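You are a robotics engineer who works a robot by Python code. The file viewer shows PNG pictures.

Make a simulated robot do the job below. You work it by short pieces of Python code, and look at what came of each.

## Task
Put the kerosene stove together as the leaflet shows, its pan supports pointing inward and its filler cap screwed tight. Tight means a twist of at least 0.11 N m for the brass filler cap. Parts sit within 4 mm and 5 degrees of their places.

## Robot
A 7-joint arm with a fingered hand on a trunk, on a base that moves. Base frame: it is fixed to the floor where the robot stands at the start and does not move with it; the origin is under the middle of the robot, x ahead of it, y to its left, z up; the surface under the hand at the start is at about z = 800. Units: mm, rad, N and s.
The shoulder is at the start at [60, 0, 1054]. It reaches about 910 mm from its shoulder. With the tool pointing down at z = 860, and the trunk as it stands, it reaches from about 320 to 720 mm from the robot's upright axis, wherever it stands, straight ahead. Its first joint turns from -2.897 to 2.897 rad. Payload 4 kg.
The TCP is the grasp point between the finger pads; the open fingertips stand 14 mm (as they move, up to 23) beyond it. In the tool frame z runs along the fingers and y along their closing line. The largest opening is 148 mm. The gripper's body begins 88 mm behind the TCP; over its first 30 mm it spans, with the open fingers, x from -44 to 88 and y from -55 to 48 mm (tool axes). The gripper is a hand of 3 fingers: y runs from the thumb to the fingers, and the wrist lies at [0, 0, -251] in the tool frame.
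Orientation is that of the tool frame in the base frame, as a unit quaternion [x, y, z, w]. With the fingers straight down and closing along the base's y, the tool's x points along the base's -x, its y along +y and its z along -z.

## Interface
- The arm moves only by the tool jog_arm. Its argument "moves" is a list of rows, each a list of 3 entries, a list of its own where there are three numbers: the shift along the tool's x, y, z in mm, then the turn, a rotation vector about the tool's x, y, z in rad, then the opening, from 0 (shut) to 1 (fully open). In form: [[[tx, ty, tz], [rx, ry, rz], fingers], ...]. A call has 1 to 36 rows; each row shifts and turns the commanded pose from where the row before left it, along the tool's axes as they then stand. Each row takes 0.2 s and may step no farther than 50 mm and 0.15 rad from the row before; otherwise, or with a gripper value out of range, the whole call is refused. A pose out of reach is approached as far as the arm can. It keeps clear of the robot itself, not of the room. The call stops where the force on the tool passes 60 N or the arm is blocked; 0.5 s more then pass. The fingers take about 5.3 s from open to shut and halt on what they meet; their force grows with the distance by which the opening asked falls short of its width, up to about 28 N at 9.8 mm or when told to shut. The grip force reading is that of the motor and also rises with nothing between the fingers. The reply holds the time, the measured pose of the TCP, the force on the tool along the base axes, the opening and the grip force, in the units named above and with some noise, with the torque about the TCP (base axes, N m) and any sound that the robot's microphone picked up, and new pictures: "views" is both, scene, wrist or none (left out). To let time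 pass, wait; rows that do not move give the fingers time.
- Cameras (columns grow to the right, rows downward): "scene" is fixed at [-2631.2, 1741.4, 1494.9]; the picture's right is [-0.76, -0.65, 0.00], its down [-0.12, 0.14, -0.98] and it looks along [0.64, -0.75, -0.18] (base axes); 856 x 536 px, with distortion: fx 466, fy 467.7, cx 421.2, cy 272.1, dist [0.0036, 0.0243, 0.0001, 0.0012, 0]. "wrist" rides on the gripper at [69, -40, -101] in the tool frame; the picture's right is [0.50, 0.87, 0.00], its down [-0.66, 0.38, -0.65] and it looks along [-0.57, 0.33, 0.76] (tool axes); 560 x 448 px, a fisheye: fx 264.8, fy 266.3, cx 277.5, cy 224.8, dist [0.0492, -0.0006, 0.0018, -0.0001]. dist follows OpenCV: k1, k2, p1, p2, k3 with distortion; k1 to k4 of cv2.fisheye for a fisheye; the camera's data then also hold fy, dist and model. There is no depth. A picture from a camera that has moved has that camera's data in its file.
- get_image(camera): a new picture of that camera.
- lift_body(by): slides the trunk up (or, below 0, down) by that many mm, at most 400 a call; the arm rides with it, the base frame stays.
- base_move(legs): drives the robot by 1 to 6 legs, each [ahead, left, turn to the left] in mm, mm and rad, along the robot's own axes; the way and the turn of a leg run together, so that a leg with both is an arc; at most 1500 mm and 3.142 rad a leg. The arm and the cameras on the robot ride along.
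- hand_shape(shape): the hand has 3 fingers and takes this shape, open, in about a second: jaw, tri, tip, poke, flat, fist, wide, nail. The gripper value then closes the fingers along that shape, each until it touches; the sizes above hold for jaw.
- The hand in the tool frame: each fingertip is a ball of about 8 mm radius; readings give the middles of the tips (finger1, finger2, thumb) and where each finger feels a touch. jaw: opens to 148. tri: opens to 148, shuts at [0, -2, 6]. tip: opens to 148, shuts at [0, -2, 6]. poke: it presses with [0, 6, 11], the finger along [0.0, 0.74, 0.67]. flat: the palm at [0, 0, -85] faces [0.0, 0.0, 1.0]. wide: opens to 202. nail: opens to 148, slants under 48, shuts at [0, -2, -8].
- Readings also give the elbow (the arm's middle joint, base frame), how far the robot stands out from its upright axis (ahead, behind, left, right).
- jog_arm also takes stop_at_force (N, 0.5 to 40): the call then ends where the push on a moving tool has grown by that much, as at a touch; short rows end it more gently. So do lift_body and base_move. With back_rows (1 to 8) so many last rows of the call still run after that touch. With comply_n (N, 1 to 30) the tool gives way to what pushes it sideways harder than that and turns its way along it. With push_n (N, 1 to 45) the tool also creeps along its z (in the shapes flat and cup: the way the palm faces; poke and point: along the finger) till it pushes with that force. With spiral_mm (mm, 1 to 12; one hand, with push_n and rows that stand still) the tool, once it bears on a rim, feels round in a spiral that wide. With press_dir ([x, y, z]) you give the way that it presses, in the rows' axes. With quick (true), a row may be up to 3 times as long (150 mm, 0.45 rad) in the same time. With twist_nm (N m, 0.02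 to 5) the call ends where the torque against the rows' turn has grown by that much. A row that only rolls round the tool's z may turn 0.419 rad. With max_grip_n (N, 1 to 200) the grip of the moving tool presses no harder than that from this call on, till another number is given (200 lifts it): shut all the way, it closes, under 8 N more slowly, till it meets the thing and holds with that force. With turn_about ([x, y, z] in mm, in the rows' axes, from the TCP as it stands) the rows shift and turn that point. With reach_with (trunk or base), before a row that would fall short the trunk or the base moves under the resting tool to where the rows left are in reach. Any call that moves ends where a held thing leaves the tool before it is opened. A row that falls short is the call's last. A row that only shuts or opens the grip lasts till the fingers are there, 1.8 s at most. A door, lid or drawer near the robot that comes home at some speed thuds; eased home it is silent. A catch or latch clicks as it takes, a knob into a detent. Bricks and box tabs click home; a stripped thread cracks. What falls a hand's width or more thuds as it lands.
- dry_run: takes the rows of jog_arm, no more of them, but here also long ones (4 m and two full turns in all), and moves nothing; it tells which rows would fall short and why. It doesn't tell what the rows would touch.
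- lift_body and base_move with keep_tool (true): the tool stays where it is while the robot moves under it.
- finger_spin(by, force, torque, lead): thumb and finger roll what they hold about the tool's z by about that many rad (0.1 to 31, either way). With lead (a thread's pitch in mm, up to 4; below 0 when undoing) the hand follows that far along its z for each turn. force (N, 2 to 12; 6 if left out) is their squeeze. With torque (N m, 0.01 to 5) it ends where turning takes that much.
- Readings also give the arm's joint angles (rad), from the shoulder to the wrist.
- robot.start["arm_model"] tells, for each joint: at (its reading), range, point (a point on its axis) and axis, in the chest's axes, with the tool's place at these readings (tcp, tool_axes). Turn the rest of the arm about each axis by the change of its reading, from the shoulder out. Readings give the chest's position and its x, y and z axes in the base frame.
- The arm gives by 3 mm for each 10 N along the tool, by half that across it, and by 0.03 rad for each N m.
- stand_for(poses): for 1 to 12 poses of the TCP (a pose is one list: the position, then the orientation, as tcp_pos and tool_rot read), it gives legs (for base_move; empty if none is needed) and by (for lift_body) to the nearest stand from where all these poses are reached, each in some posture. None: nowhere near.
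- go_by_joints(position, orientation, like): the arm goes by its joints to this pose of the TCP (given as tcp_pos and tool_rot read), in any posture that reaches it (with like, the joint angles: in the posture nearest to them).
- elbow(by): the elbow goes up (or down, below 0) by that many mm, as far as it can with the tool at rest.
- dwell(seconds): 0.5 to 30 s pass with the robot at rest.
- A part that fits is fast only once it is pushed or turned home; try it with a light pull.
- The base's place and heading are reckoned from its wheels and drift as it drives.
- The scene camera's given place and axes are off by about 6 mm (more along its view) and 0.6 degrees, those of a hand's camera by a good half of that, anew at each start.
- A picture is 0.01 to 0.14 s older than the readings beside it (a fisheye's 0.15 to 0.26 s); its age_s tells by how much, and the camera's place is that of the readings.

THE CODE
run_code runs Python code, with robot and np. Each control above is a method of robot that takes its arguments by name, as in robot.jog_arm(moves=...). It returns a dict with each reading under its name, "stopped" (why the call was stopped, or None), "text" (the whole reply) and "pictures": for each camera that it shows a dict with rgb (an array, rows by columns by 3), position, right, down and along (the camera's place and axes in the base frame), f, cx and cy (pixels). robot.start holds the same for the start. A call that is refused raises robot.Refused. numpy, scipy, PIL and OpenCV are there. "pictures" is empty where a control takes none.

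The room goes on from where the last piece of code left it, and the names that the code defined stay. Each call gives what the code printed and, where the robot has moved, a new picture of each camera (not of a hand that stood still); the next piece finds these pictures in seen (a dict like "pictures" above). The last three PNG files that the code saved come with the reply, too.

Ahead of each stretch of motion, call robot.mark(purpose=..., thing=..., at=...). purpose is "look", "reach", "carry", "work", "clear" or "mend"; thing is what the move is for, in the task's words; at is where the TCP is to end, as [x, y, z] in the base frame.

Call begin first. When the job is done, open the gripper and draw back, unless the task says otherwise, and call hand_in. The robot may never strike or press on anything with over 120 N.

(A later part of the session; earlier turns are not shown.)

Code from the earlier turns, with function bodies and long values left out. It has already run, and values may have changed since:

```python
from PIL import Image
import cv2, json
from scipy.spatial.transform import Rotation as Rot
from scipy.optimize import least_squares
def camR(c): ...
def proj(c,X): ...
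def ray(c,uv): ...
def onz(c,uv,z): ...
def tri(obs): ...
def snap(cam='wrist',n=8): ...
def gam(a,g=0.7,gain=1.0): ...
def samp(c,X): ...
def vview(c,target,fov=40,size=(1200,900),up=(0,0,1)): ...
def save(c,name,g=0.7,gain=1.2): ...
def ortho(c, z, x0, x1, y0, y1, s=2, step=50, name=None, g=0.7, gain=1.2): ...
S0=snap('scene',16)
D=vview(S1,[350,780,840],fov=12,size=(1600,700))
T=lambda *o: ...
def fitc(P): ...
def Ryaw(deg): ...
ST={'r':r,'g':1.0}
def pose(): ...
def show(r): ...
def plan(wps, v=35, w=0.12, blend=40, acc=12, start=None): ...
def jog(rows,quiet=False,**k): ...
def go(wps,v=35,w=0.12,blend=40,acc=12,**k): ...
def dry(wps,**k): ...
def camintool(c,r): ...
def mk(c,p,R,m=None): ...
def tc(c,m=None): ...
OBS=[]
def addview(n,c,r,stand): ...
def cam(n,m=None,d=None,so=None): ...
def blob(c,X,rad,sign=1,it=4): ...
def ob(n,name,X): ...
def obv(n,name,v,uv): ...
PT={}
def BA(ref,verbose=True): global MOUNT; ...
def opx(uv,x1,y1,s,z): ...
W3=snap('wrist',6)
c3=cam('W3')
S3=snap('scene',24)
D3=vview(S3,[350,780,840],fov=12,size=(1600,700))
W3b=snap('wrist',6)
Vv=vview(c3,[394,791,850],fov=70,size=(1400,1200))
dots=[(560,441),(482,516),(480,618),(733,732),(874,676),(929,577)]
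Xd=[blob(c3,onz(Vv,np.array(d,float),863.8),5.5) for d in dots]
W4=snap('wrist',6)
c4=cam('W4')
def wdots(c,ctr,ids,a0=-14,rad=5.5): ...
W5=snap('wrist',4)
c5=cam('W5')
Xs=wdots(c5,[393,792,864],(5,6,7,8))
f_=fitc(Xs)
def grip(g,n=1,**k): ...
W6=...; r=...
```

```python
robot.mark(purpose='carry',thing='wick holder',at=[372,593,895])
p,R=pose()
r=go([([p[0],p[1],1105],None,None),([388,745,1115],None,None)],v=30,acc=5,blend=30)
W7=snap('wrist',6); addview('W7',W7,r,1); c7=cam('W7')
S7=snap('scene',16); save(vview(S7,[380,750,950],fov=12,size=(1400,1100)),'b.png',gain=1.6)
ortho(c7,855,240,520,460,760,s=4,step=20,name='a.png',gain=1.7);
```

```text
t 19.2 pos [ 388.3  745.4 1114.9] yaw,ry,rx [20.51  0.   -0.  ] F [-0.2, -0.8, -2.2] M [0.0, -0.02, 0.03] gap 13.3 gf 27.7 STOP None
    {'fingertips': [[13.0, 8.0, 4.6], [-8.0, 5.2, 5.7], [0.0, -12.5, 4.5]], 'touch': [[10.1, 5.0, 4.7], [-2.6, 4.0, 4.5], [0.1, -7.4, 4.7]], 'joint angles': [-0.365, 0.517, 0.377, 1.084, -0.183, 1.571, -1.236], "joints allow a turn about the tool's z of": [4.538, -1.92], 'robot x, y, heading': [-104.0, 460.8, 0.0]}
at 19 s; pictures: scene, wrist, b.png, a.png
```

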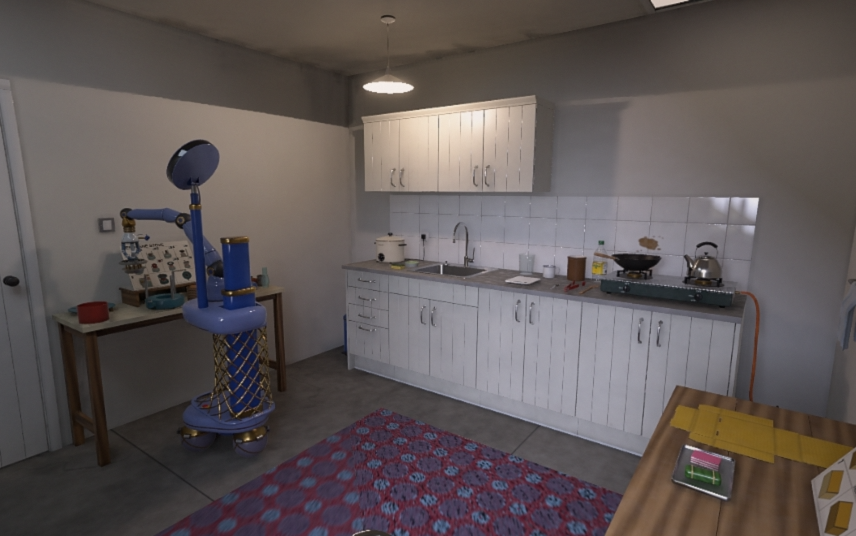

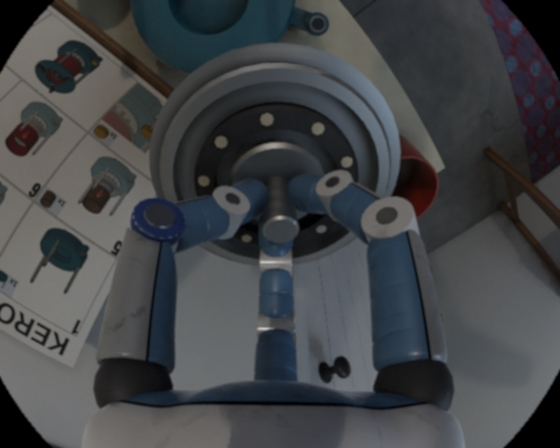

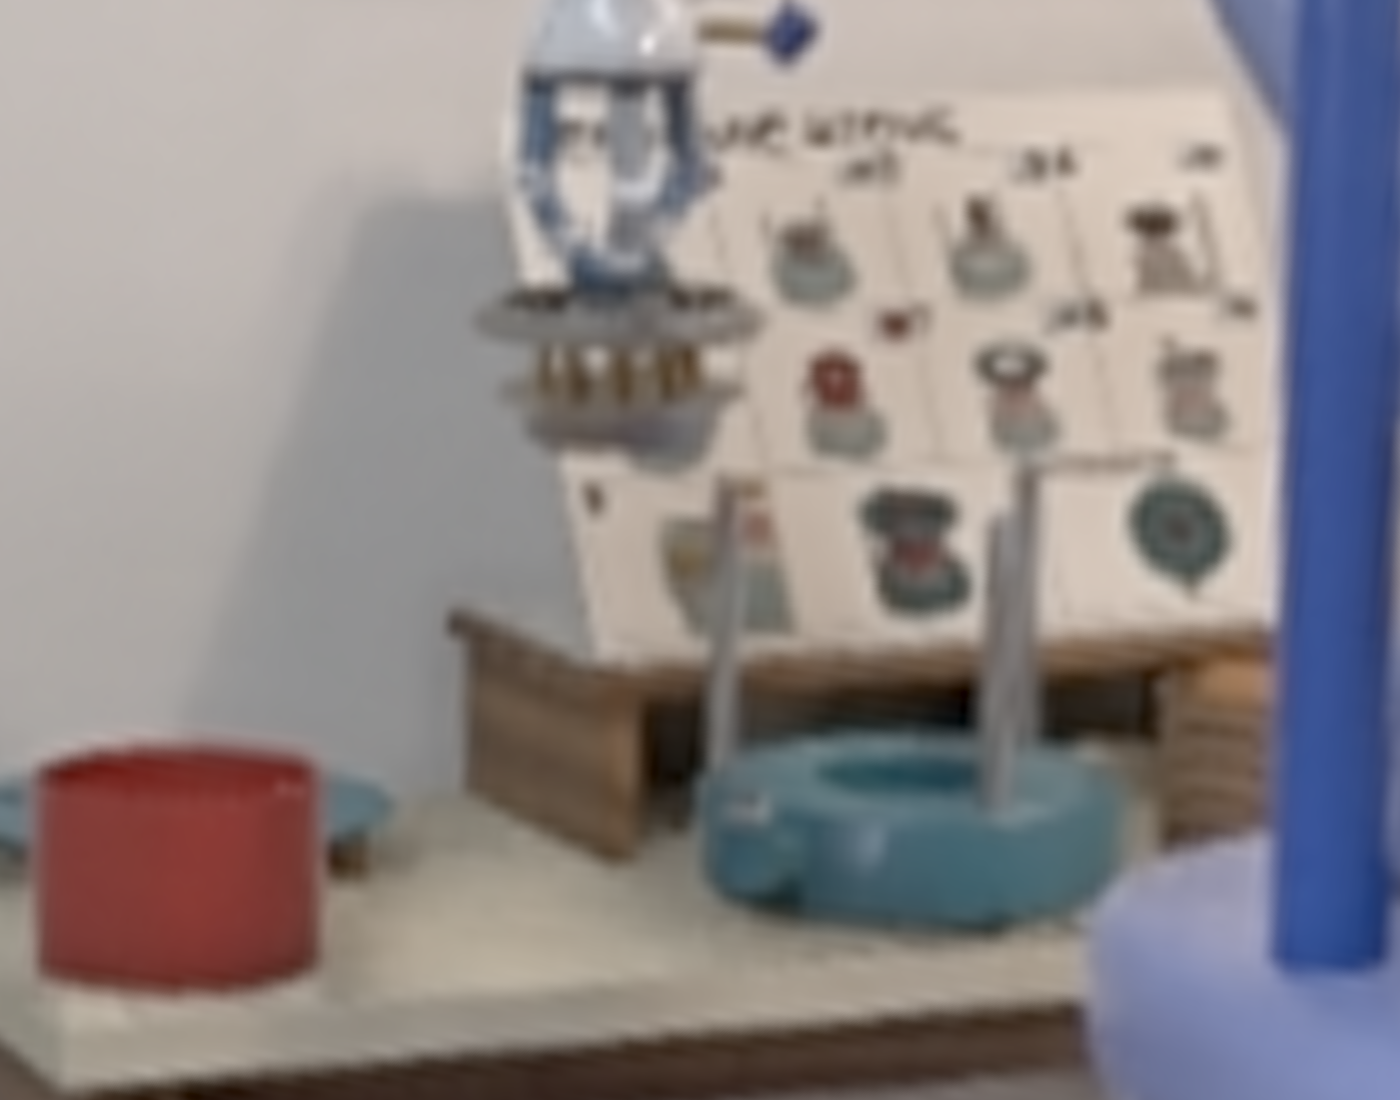

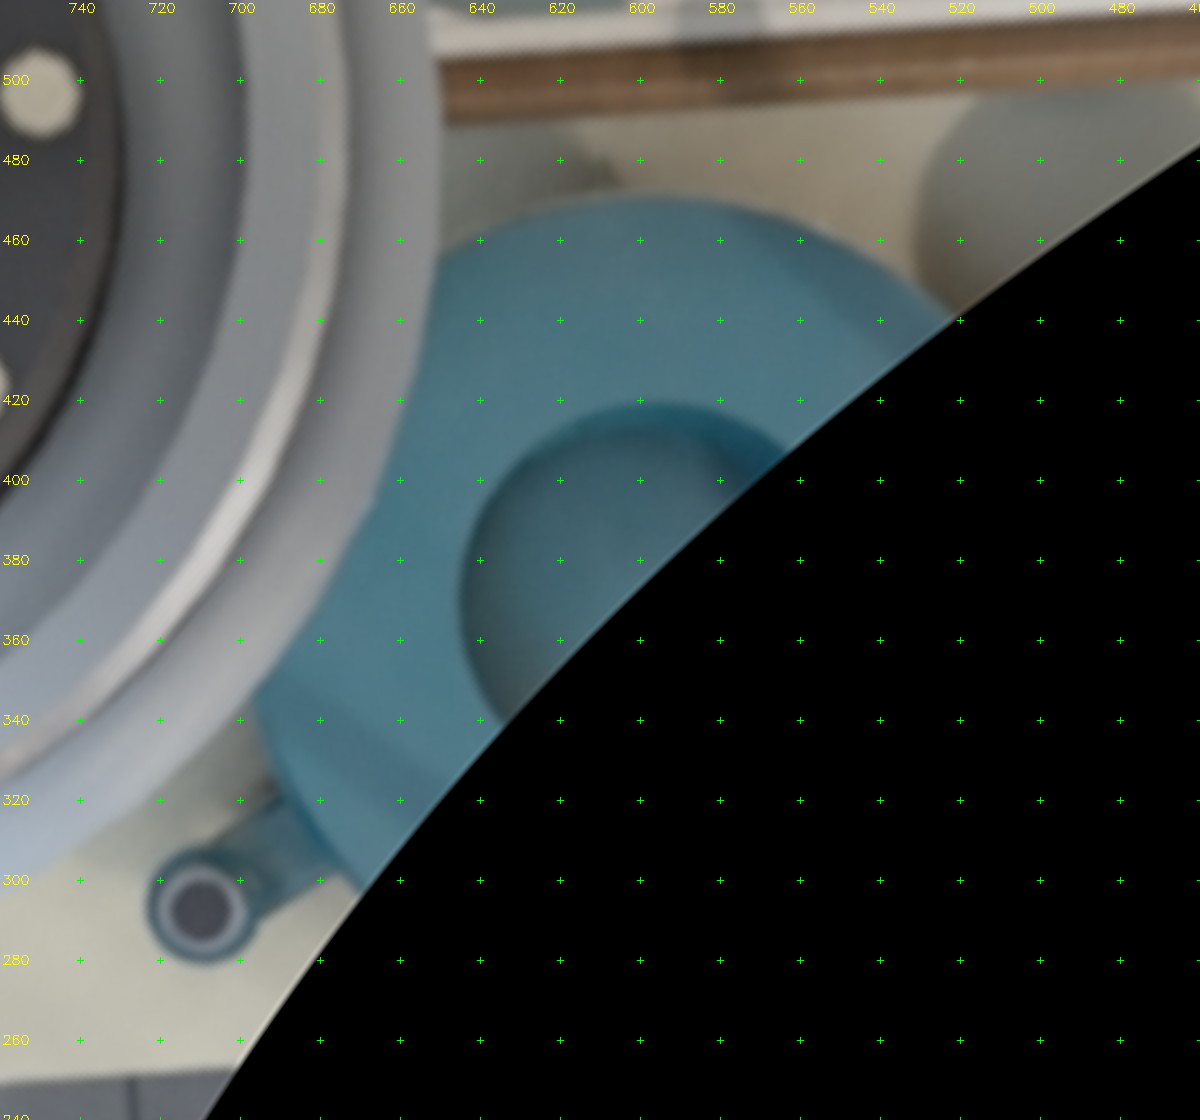

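```python
from scipy.ndimage import gaussian_filter1d as gf1
def edges(c,ctr,rad,angs,w=4,sign=0,Rm=None,chan=None,minc=0.0):
    # subpixel edge points (pixels) near a 3D circle; sign>0: brighter outward
    out=[];t=np.linspace(-w,w,81);Rm=Rot.identity() if Rm is None else Rm
    for a in np.radians(angs):
        aa=a+np.linspace(-1.5,1.5,5)/rad
        U=Rm.apply(np.stack([np.cos(aa),np.sin(aa),0*aa],-1))
        X=np.array(ctr,float)+(rad+t)[None,:,None]*U[:,None,:]
        I=samp(c,X).mean(0); d=gf1(I,3,axis=0,order=1,mode='nearest')/(t[1]-t[0])
        s=np.linalg.norm(d,axis=1) if sign==0 else sign*(d@(np.ones(3)/3 if chan is None else np.array(chan)))
        i=np.argmax(s)
        if 3<i<77 and s[i]>minc:
            lo=i;hi=i
            while lo>0 and s[lo-1]>0.6*s[i]: lo-=1
            while hi<80 and s[hi+1]>0.6*s[i]: hi+=1
            ww=s[lo:hi+1]-0.6*s[i]; out.append(proj(c,np.array(ctr)+(rad+(t[lo:hi+1]*ww).sum()/ww.sum())*U[2]))
    return np.array(out)
def circ3(obs,x0,fixz=False,fixr=False):
    x0=np.array(x0,float)
    def f(x):
        e=[np.linalg.norm(onz(c,uv,x[2])[:,:2]-x[:2],axis=1)-x[3] for c,uv in obs]
        return np.concatenate(e+[[100*(x[2]-x0[2])*fixz,100*(x[3]-x0[3])*fixr]])
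    s=least_squares(f,x0,loss='soft_l1',f_scale=0.3); return s.x,np.median(np.abs(s.fun))
ob('W7','neck',blob(c7,[292.5,710,855],10,-1))
E1=edges(cam('W1'),[371,593,855],49,np.arange(0,360,6),sign=1)
E7=edges(c7,[371,595,855],49,np.arange(-30,120,5),sign=1)
E2=edges(cam('W2'),[371,594,855],49,np.arange(20,118,5),sign=1,w=5)
BA(1)
for n,E in(('W1',E1),('W7',E7),('W2',E2)): print(n,fitc(onz(cam(n),E,856)))
print(circ3([(cam('W1'),E1),(cam('W7'),E7),(cam('W2'),E2)],[371,594,855,49]))
print({k:PT[k] for k in PT if k[0] not in 'wv'}); print(fitc([PT['w%d'%i] for i in range(10)]),PT['w0'],fitc([PT[k] for k in PT if k[0]=='v']),PT['v5'])
a=[gam(vview(tc(c),[0,0,5],fov=60,size=(900,900),up=(0,0,1))['rgb'],0.7,1.8) for c in(W6,W7)]
Image.fromarray(np.hstack(a)).save('a.png')
save(vview(cam('W7'),[600,600,1010],fov=70,size=(1300,1100)),'b.png')
```

```text
mount [ 1.26 -0.47 -0.03] [-0.25 -0.16  0.27] sd [1.62 1.6  2.   0.1  0.19 0.21] stands {0: ([0.2, -3.1], np.float64(0.02)), 1: ([0.0, 0.0], np.float64(0.0))}
W1 [371.1  593.16  49.7    0.19]
W7 [370.28 593.99  49.84   0.1 ]
W2 [371.48 592.62  50.43   0.09]
(array([371.05, 593.36, 855.99,  49.75]), np.float64(0.2137826335013635))
{'pinN': array([ 277.19,  587.12, 1004.03]), 'pinL': array([ 413.21,  677.53, 1004.29]), 'post': array([324.52, 821.43, 897.63]), 'neck': array([295.41, 707.51, 866.47]), 'rslotN': array([469.27, 915.89, 826.32]), 'rholeR': array([516.81, 837.83, 825.29]), 'rholeF': array([653.98, 930.38, 824.64]), 'rslotL': array([ 596.45, 1002.07,  825.57]), 'rbar': array([479.37, 844.2 , 796.4 ])}
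[324.86 822.42  39.25   0.13] [362.72 812.41 864.83] [392.2  789.21  38.97   0.  ] [353.68 795.12 877.24]
at 19 s; pictures: a.png, b.png
```

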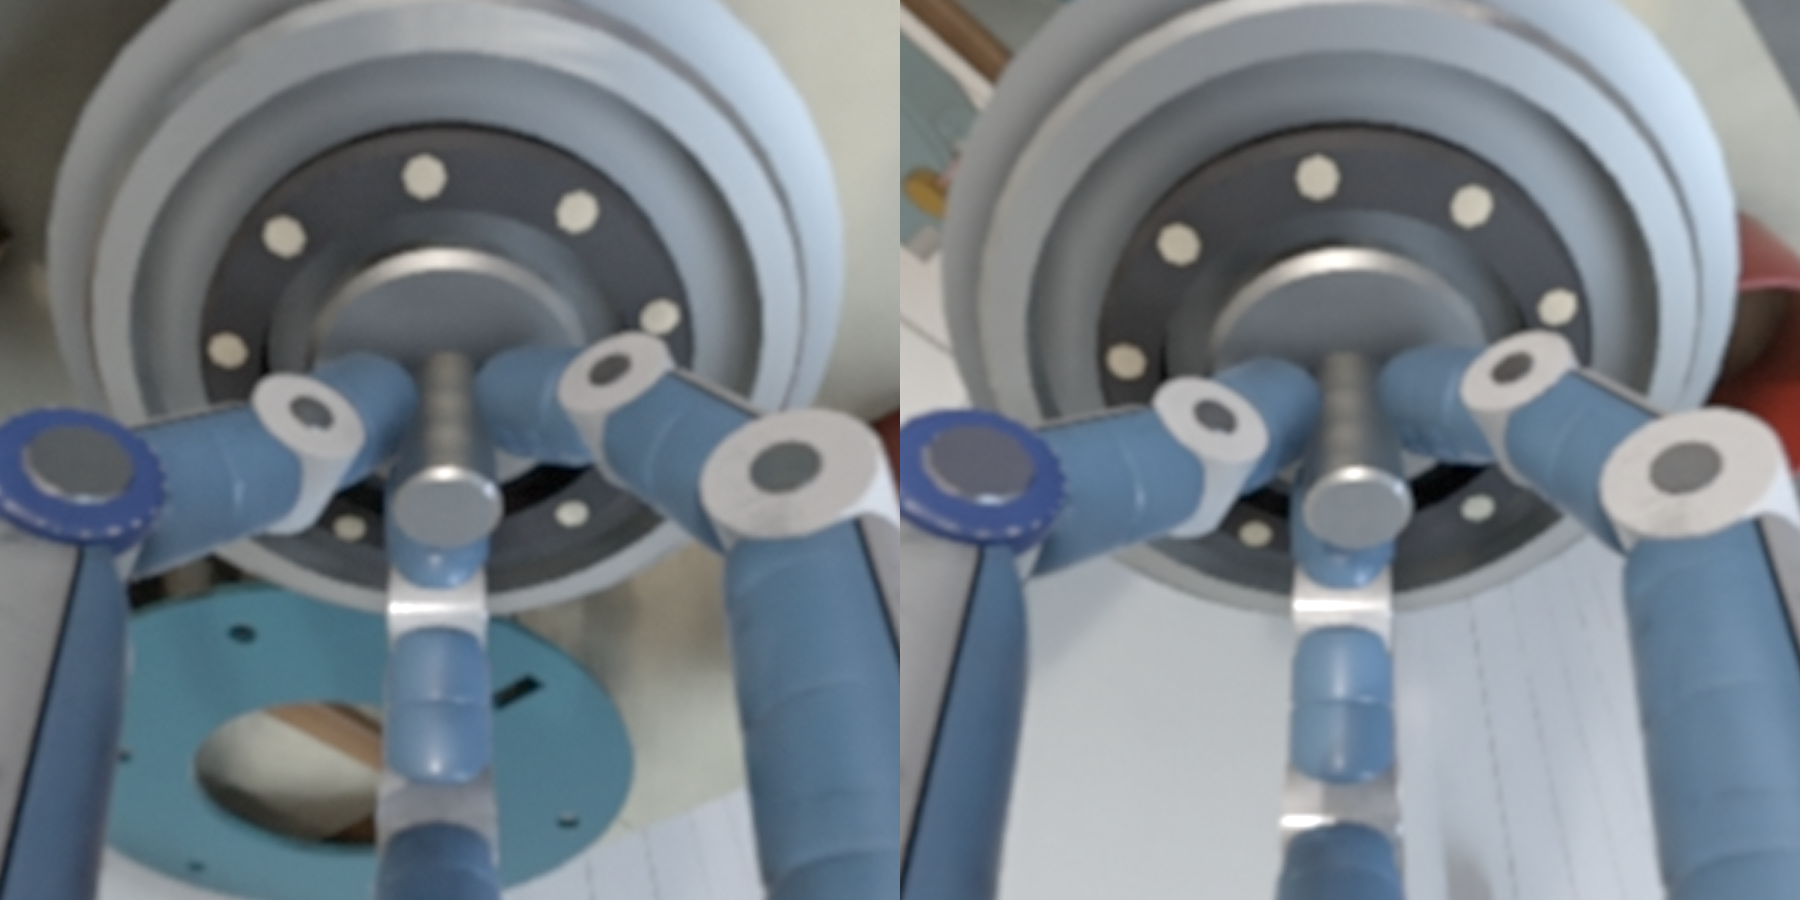

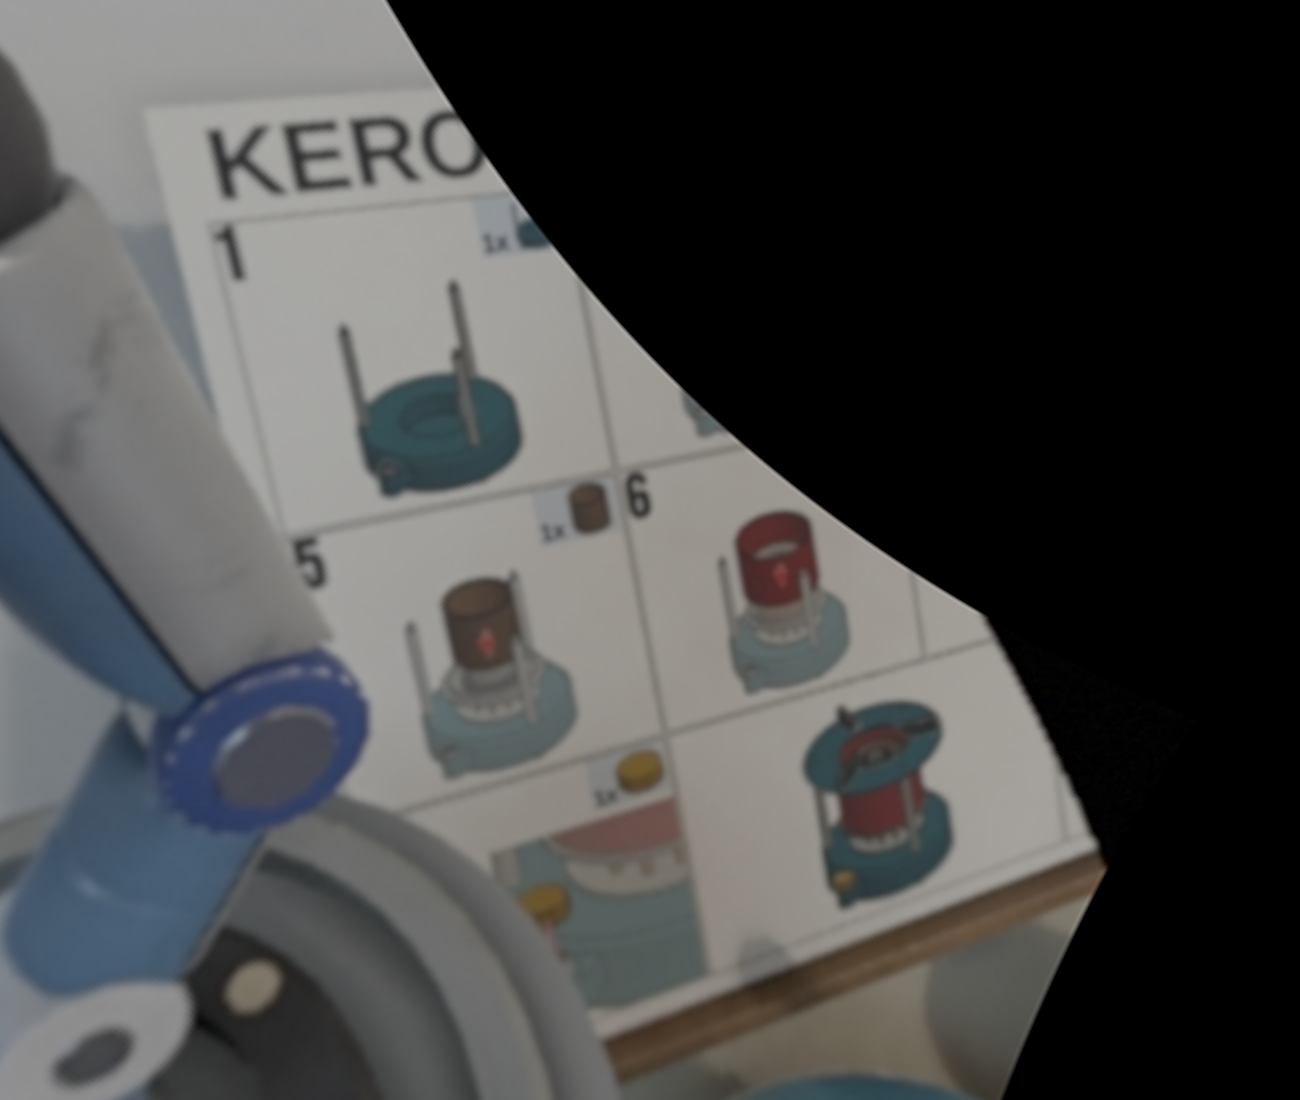

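```python
def holderpose(c,uvs,postuv):
    t=tc(c); v=vview(t,[0,0,5],fov=60,size=(900,900),up=(0,0,1))
    X=[blob(t,onz(v,np.array(u,float),21),5) for u in uvs]; U=proj(t,np.array(X))
    ang=np.arctan2(np.array(X)[:,1],np.array(X)[:,0]-2); a0=ang[2]; ids=np.round((ang-a0)/np.radians(36))
    M=np.array([[39.25*np.cos(a0+i*np.radians(36)),39.25*np.sin(a0+i*np.radians(36)),0] for i in ids]+[[0,0,-32.8]])
    U=np.vstack([U,proj(t,onz(v,np.array(postuv,float),0))])
    s=least_squares(lambda x:(proj(t,Rot.from_rotvec(x[3:]).apply(M)+x[:3])-U).ravel(),[0,0,21,0,0,0],loss='soft_l1',f_scale=0.3)
    ax=Rot.from_rotvec(s.x[3:]).apply([0,0,1]); print(s.x[:3],np.degrees(s.x[3:]),'axis',np.round(ax,4).tolist(),s.fun); return s.x[:3],ax
h6=holderpose(W6,[(228,350),(284,236),(424,177),(577,212),(660,316),(572,514),(349,527)],(447,508))
h7=holderpose(W7,[(227,360),(279,244),(417,178),(571,205),(658,306),(577,508),(356,533)],(457,508))
```

```text
[ 1.76 -1.84 18.87] [-0.01 -0.82  2.51] axis [-0.0143, -0.0002, 0.9999] [ 0.37  0.03  0.49 -0.15 -0.03  0.   -0.45 -0.02  0.13 -1.99 -0.13  0.06
 -0.22  0.05 -0.04  1.65]
[ 2.32 -1.82 18.02] [ 2.05 -1.71  2.14] axis [-0.0291, -0.0364, 0.9989] [ 0.16 -0.03  0.16 -0.25 -0.08 -0.09 -0.24 -0.22 -0.27  0.14 -0.02  0.1
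  0.07 -0.04  0.14  2.41]
at 19 s; pictures: none, as the robot has not moved
```

```python
def level(Rn,ax):
    ax=np.array(ax,float);ax/=np.linalg.norm(ax); w=np.cross(ax,[0,0,1]); return Rn*Rot.from_rotvec(w)
def tcp_for(X,R,pt): return np.array(X,float)-R.apply(pt)
TK=np.array([371.05,593.4])
Rh=level(Ryaw(20),[-0.022,-0.036,1]); hp=h7[0]
# dots are 66 mm above the spigot's bottom
pa=tcp_for([*TK,1095],Rh,hp); pb=tcp_for([*TK,856+66+14],Rh,hp); print(pa,pb)
r=go([(pa,Rh,None),(pb,Rh,None)],v=28,acc=6,blend=25)
W8=snap('wrist',6); addview('W8',W8,r,1); c8=cam('W8')
S8=snap('scene',16); save(vview(S8,[380,620,920],fov=9,size=(1200,1000)),'b.png',gain=1.6)
ortho(c8,856,230,520,450,740,s=4,step=20,name='a.png',gain=1.7);
```

```text
[ 373.2   595.43 1113.02] [373.2  595.43 954.02]
t 22.7 pos [372.3 597.1 953.5] yaw,ry,rx [19.89  2.16  1.71] F [-0.2, -0.3, -2.5] M [0.05, -0.01, -0.02] gap 13.7 gf 28.5 STOP None
    {'fingertips': [[13.0, 8.0, 4.6], [-8.0, 5.2, 5.7], [0.0, -12.5, 4.5]], 'touch': [[10.3, 5.7, 5.3], [-3.7, 4.3, 4.7], [0.7, -8.0, 3.8]], 'joint angles': [-0.04, 0.382, 0.314, 1.796, -0.087, 1.009, -1.539], "joints allow a turn about the tool's z of": [5.411, -2.269], 'robot x, y, heading': [-104.0, 460.8, 0.0]}
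at 23 s; pictures: scene, wrist, b.png, a.png
```

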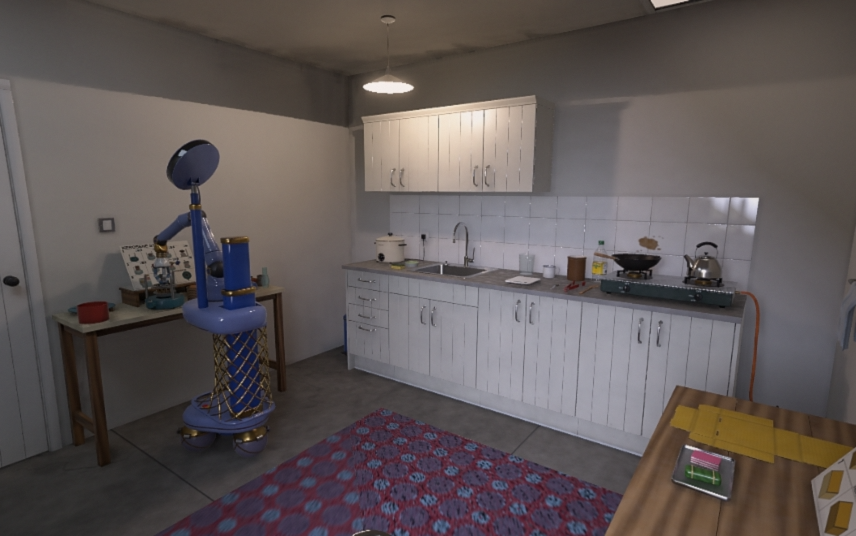

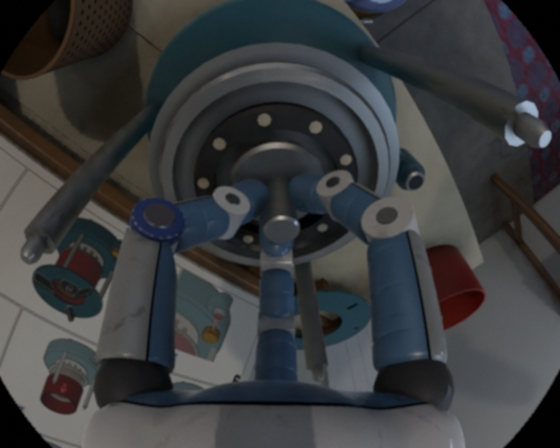

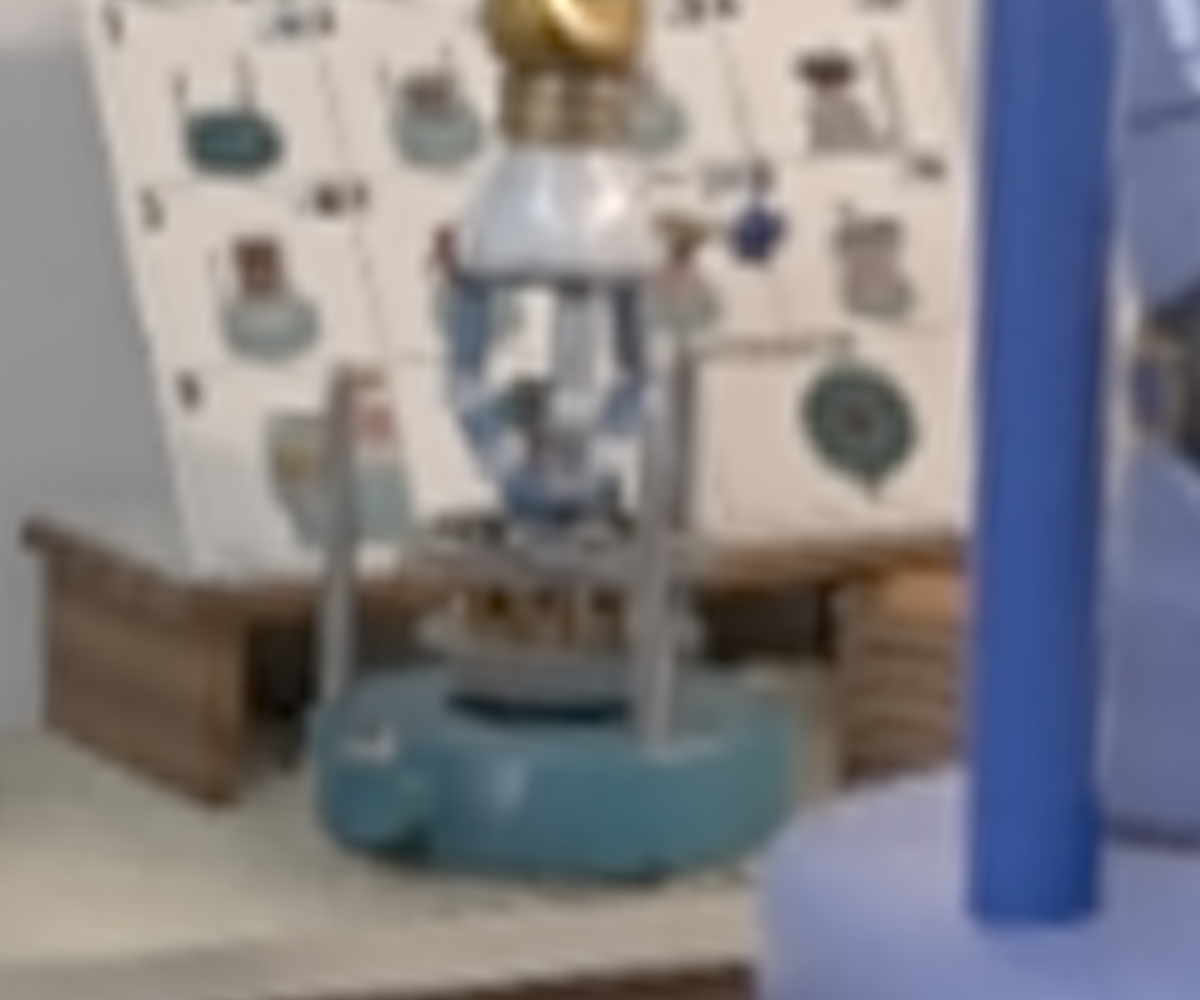

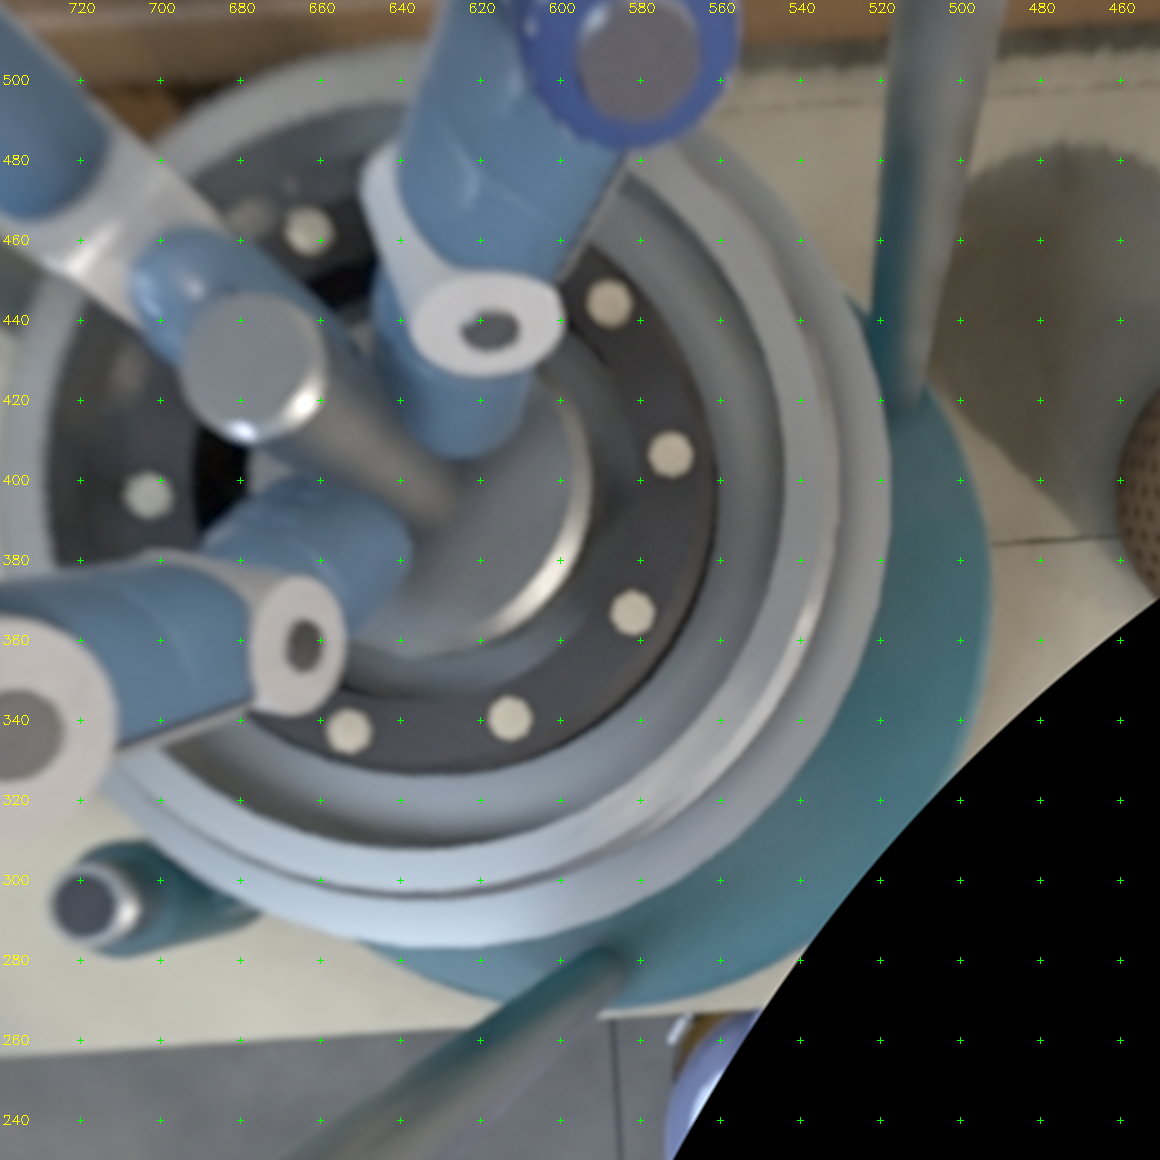

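```python
def holderpose2(c,uvs,postuv):
    t=tc(c)
    X=[blob(t,onz(t,np.array(u,float),19),4.6) for u in uvs]; U=proj(t,np.array(X))
    ang=np.arctan2(np.array(X)[:,1]+2,np.array(X)[:,0]-2); a0=ang[2]; ids=np.round((ang-a0)/np.radians(36))
    M=np.array([[39.25*np.cos(a0+i*np.radians(36)),39.25*np.sin(a0+i*np.radians(36)),0] for i in ids])
    U=np.vstack([U,postuv])
    s=least_squares(lambda x:(proj(t,Rot.from_rotvec(x[3:6]).apply(np.vstack([M,[0,0,-x[6]]]))+x[:3])-U).ravel(),[0,0,21,0,0,0,31],loss='soft_l1',f_scale=0.2)
    ax=Rot.from_rotvec(s.x[3:6]).apply([0,0,1]); print(s.x[:3],s.x[6],'axis',np.round(ax,4).tolist(),s.fun); return s.x[:3],ax
h8=holderpose2(W8,[(203,184),(219,144),(264,120),(316,127),(346,160),(323,227),(248,239)],proj(c8,opx((253,366),520,740,4,856)))
Ec=edges(c8,[*TK,856],101,np.arange(195,285,4),sign=1,w=5); print(fitc(onz(c8,Ec,856)))
E1o=edges(cam('W1'),[*TK,856],101,np.r_[-45:50:5,75:105:5,225:285:5],sign=1,w=5,chan=[1,0,0]); print(fitc(onz(cam('W1'),E1o,856)))
p,R=c8['p'],c8['R']; print('dots',p+R.apply(h8[0]),'spigot',p+R.apply(h8[0]+66*h8[1]))
pins={'N':PT['pinN'],'L':PT['pinL'],'R':np.array([423,515.5,1004])}
tl=[]
for k,X in pins.items():
    v=vview(c8,X,fov=2*np.degrees(np.arctan(20/np.linalg.norm(X-c8['position']))),size=(500,500)); a=gam(v['rgb'],0.7,1.8).copy(); cv2.drawMarker(a,(250,250),(255,0,0),0,10,1); tl.append(a)
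Image.fromarray(np.hstack(tl)).save('a.png'); print(onz(c8,proj(c8,blob(c8,[293.5,719,856],9,-1)),866.4),PT['neck'])
```

```text
[ 2.48 -1.91 17.68] 31.07835969837896 axis [-0.0302, -0.0535, 0.9981] [ 0.14  0.08  0.01 -0.04 -0.08 -0.01  0.07 -0.08 -0.11  0.18  0.27 -0.11
 -0.52  0.01 -0.    0.  ]
[376.7  606.4  113.37   1.46]
[369.1  593.54 102.96   0.35]
dots [369.94 594.98 935.83] spigot [370.49 594.27 869.84]
[295.43 709.1  866.4 ] [295.41 707.51 866.47]
at 23 s; pictures: a.png
```

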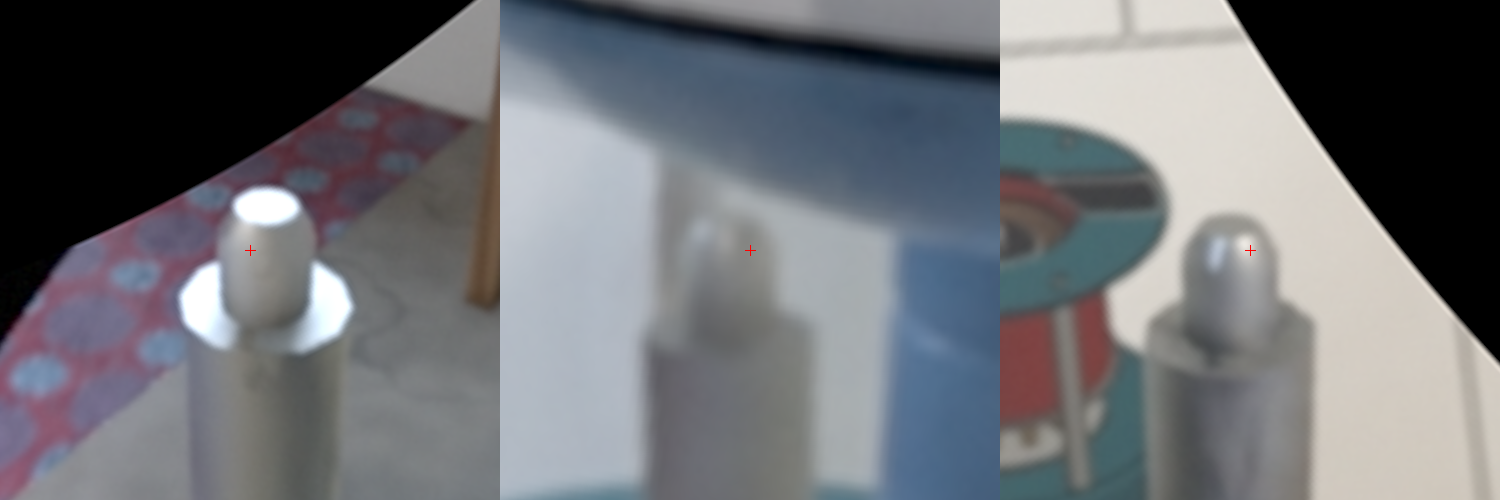

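```python
sh={}
for (k,X),uv in zip(pins.items(),((266,305),(230,330),(231,335))):
    v=vview(c8,X,fov=2*np.degrees(np.arctan(20/np.linalg.norm(X-c8['position']))),size=(500,500)); sh[k]=proj(c8,onz(v,np.array(uv,float),998))
for z in(994,996,998,1000,1002):
    X=onz(c8,np.array(list(sh.values())),z); print(z,X.mean(0),np.linalg.norm(X-X.mean(0),axis=1),X[:,:2].ravel())
```

```text
994 [372.99 598.94 994.  ] [98.74 99.31 98.6 ] [274.45 592.59 417.45 687.73 427.06 516.48]
996 [371.33 596.67 996.  ] [95.42 95.96 95.28] [276.12 590.54 414.3  682.48 423.58 517.  ]
998 [369.68 594.41 998.  ] [92.09 92.62 91.96] [277.78 588.5  411.15 677.23 420.11 517.51]
1000 [ 368.02  592.15 1000.  ] [88.77 89.28 88.64] [279.44 586.45 408.   671.98 416.63 518.03]
1002 [ 366.37  589.89 1002.  ] [85.44 85.93 85.32] [281.1  584.4  404.84 666.73 413.16 518.54]
at 23 s; pictures: none, as the robot has not moved
```

```python
def rel(d,n=1,g=None,rot=None):
    p,R=pose(); return [[R.inv().apply(np.array(d,float)/n).tolist(),[0,0,0] if rot is None else (R.inv().apply(rot)/n).tolist(),ST['g'] if g is None else g]]*n
r=jog(rel([0.5,1.0,-8],1)+rel([0,0,-36],9),stop_at_force=6)
W9=snap('wrist',4)
S9=snap('scene',16); save(vview(S9,[380,620,920],fov=9,size=(1200,1000)),'b.png',gain=1.6)
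```

```text
t 25.1 pos [372.9 598.1 923.8] yaw,ry,rx [19.89  2.16  1.71] F [0.1, 0.2, -0.3] M [0.0, 0.02, 0.0] gap 13.6 gf 27.6 STOP stopped in row 9: the force on the tool changed by as much as was asked; the commanded pose now lies on the row's line, as far along as the tool got
    {'fingertips': [[13.0, 8.0, 4.6], [-8.0, 5.2, 5.7], [0.0, -12.5, 4.5]], 'touch': [[9.9, 4.4, 4.7], [-2.2, 3.8, 4.8], [0.9, -7.8, 3.4]], 'joint angles': [-0.047, 0.429, 0.307, 1.831, -0.106, 0.929, -1.527], "joints allow a turn about the tool's z of": [5.411, -2.269], 'robot x, y, heading': [-104.0, 460.8, 0.0], 'stopped in row 9': "the force on the tool changed by as much as was asked; the commanded pose now lies on the row's line, as far along as the tool got"}
at 25 s; pictures: scene, wrist, b.png
```

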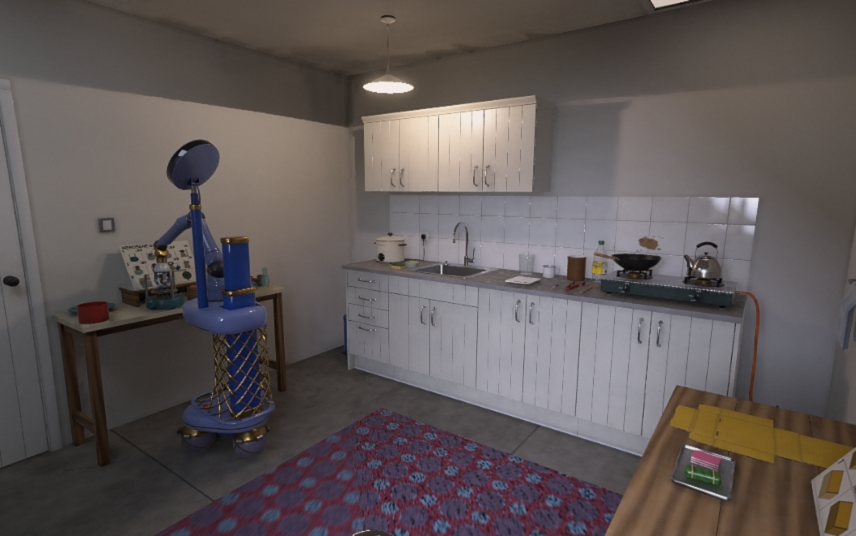

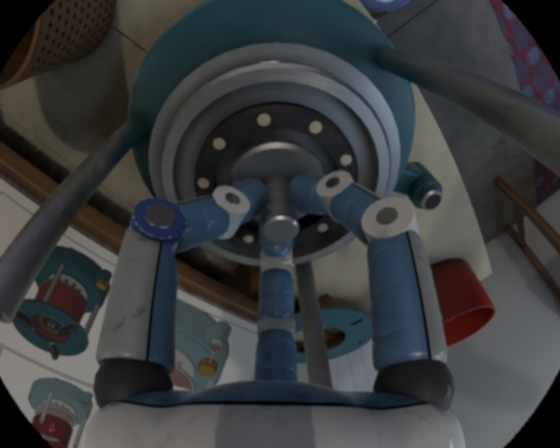

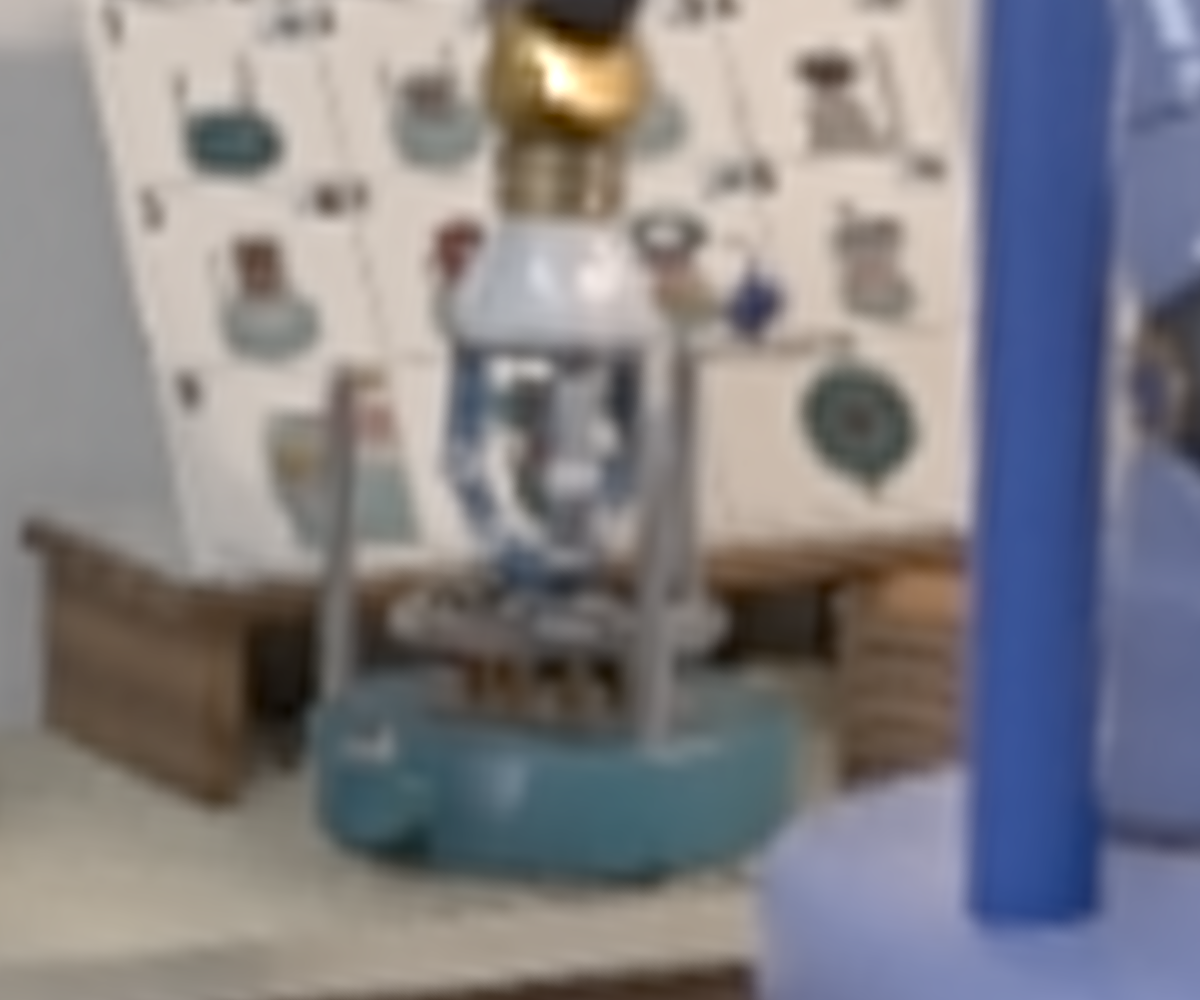

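```python
robot.mark(purpose='clear',thing='wick holder',at=[372,560,1060])
r=grip(0.25,quiet=True)
p,R=pose()
r=go([([p[0],p[1],1040],Ryaw(10),0.35),([372,560,1060],Ryaw(0),0.42)],v=35,acc=10,blend=25)
W10=snap('wrist',8); addview('W10',W10,r,1); c10=cam('W10')
ortho(c10,905,230,520,450,740,s=4,step=20,name='a.png',gain=1.7)
save(vview(c10,[600,540,1010],fov=90,size=(1400,1100)),'b.png')
Vs=vview(S9,[450,0,850],fov=9,size=(1000,800));Vs0=vview(S0,[450,0,850],fov=9,size=(1000,800));Vw=vview(cam('W0'),[460,-130,850],fov=35,size=(1000,800))
save(np.hstack([Vs['rgb'],Vw['rgb']]),'c.png',gain=1.6)
```

```text
t 28.5 pos [ 371.4  559.7 1060.2] yaw,ry,rx [ 0.    0.11 -0.23] F [0.6, 0.3, 0.3] M [-0.01, -0.01, 0.0] gap 61.2 gf 0.1 STOP None
    {'fingertips': [[33.7, 20.0, 5.9], [-34.4, 19.8, 6.0], [-0.1, -38.9, 6.6]], 'joint angles': [-0.026, 0.22, 0.248, 1.669, -0.059, 1.264, -1.288], "joints allow a turn about the tool's z of": [4.363, -1.745], 'robot x, y, heading': [-104.0, 460.8, 0.0]}
at 28 s; pictures: scene, wrist, a.png, b.png, c.png
```

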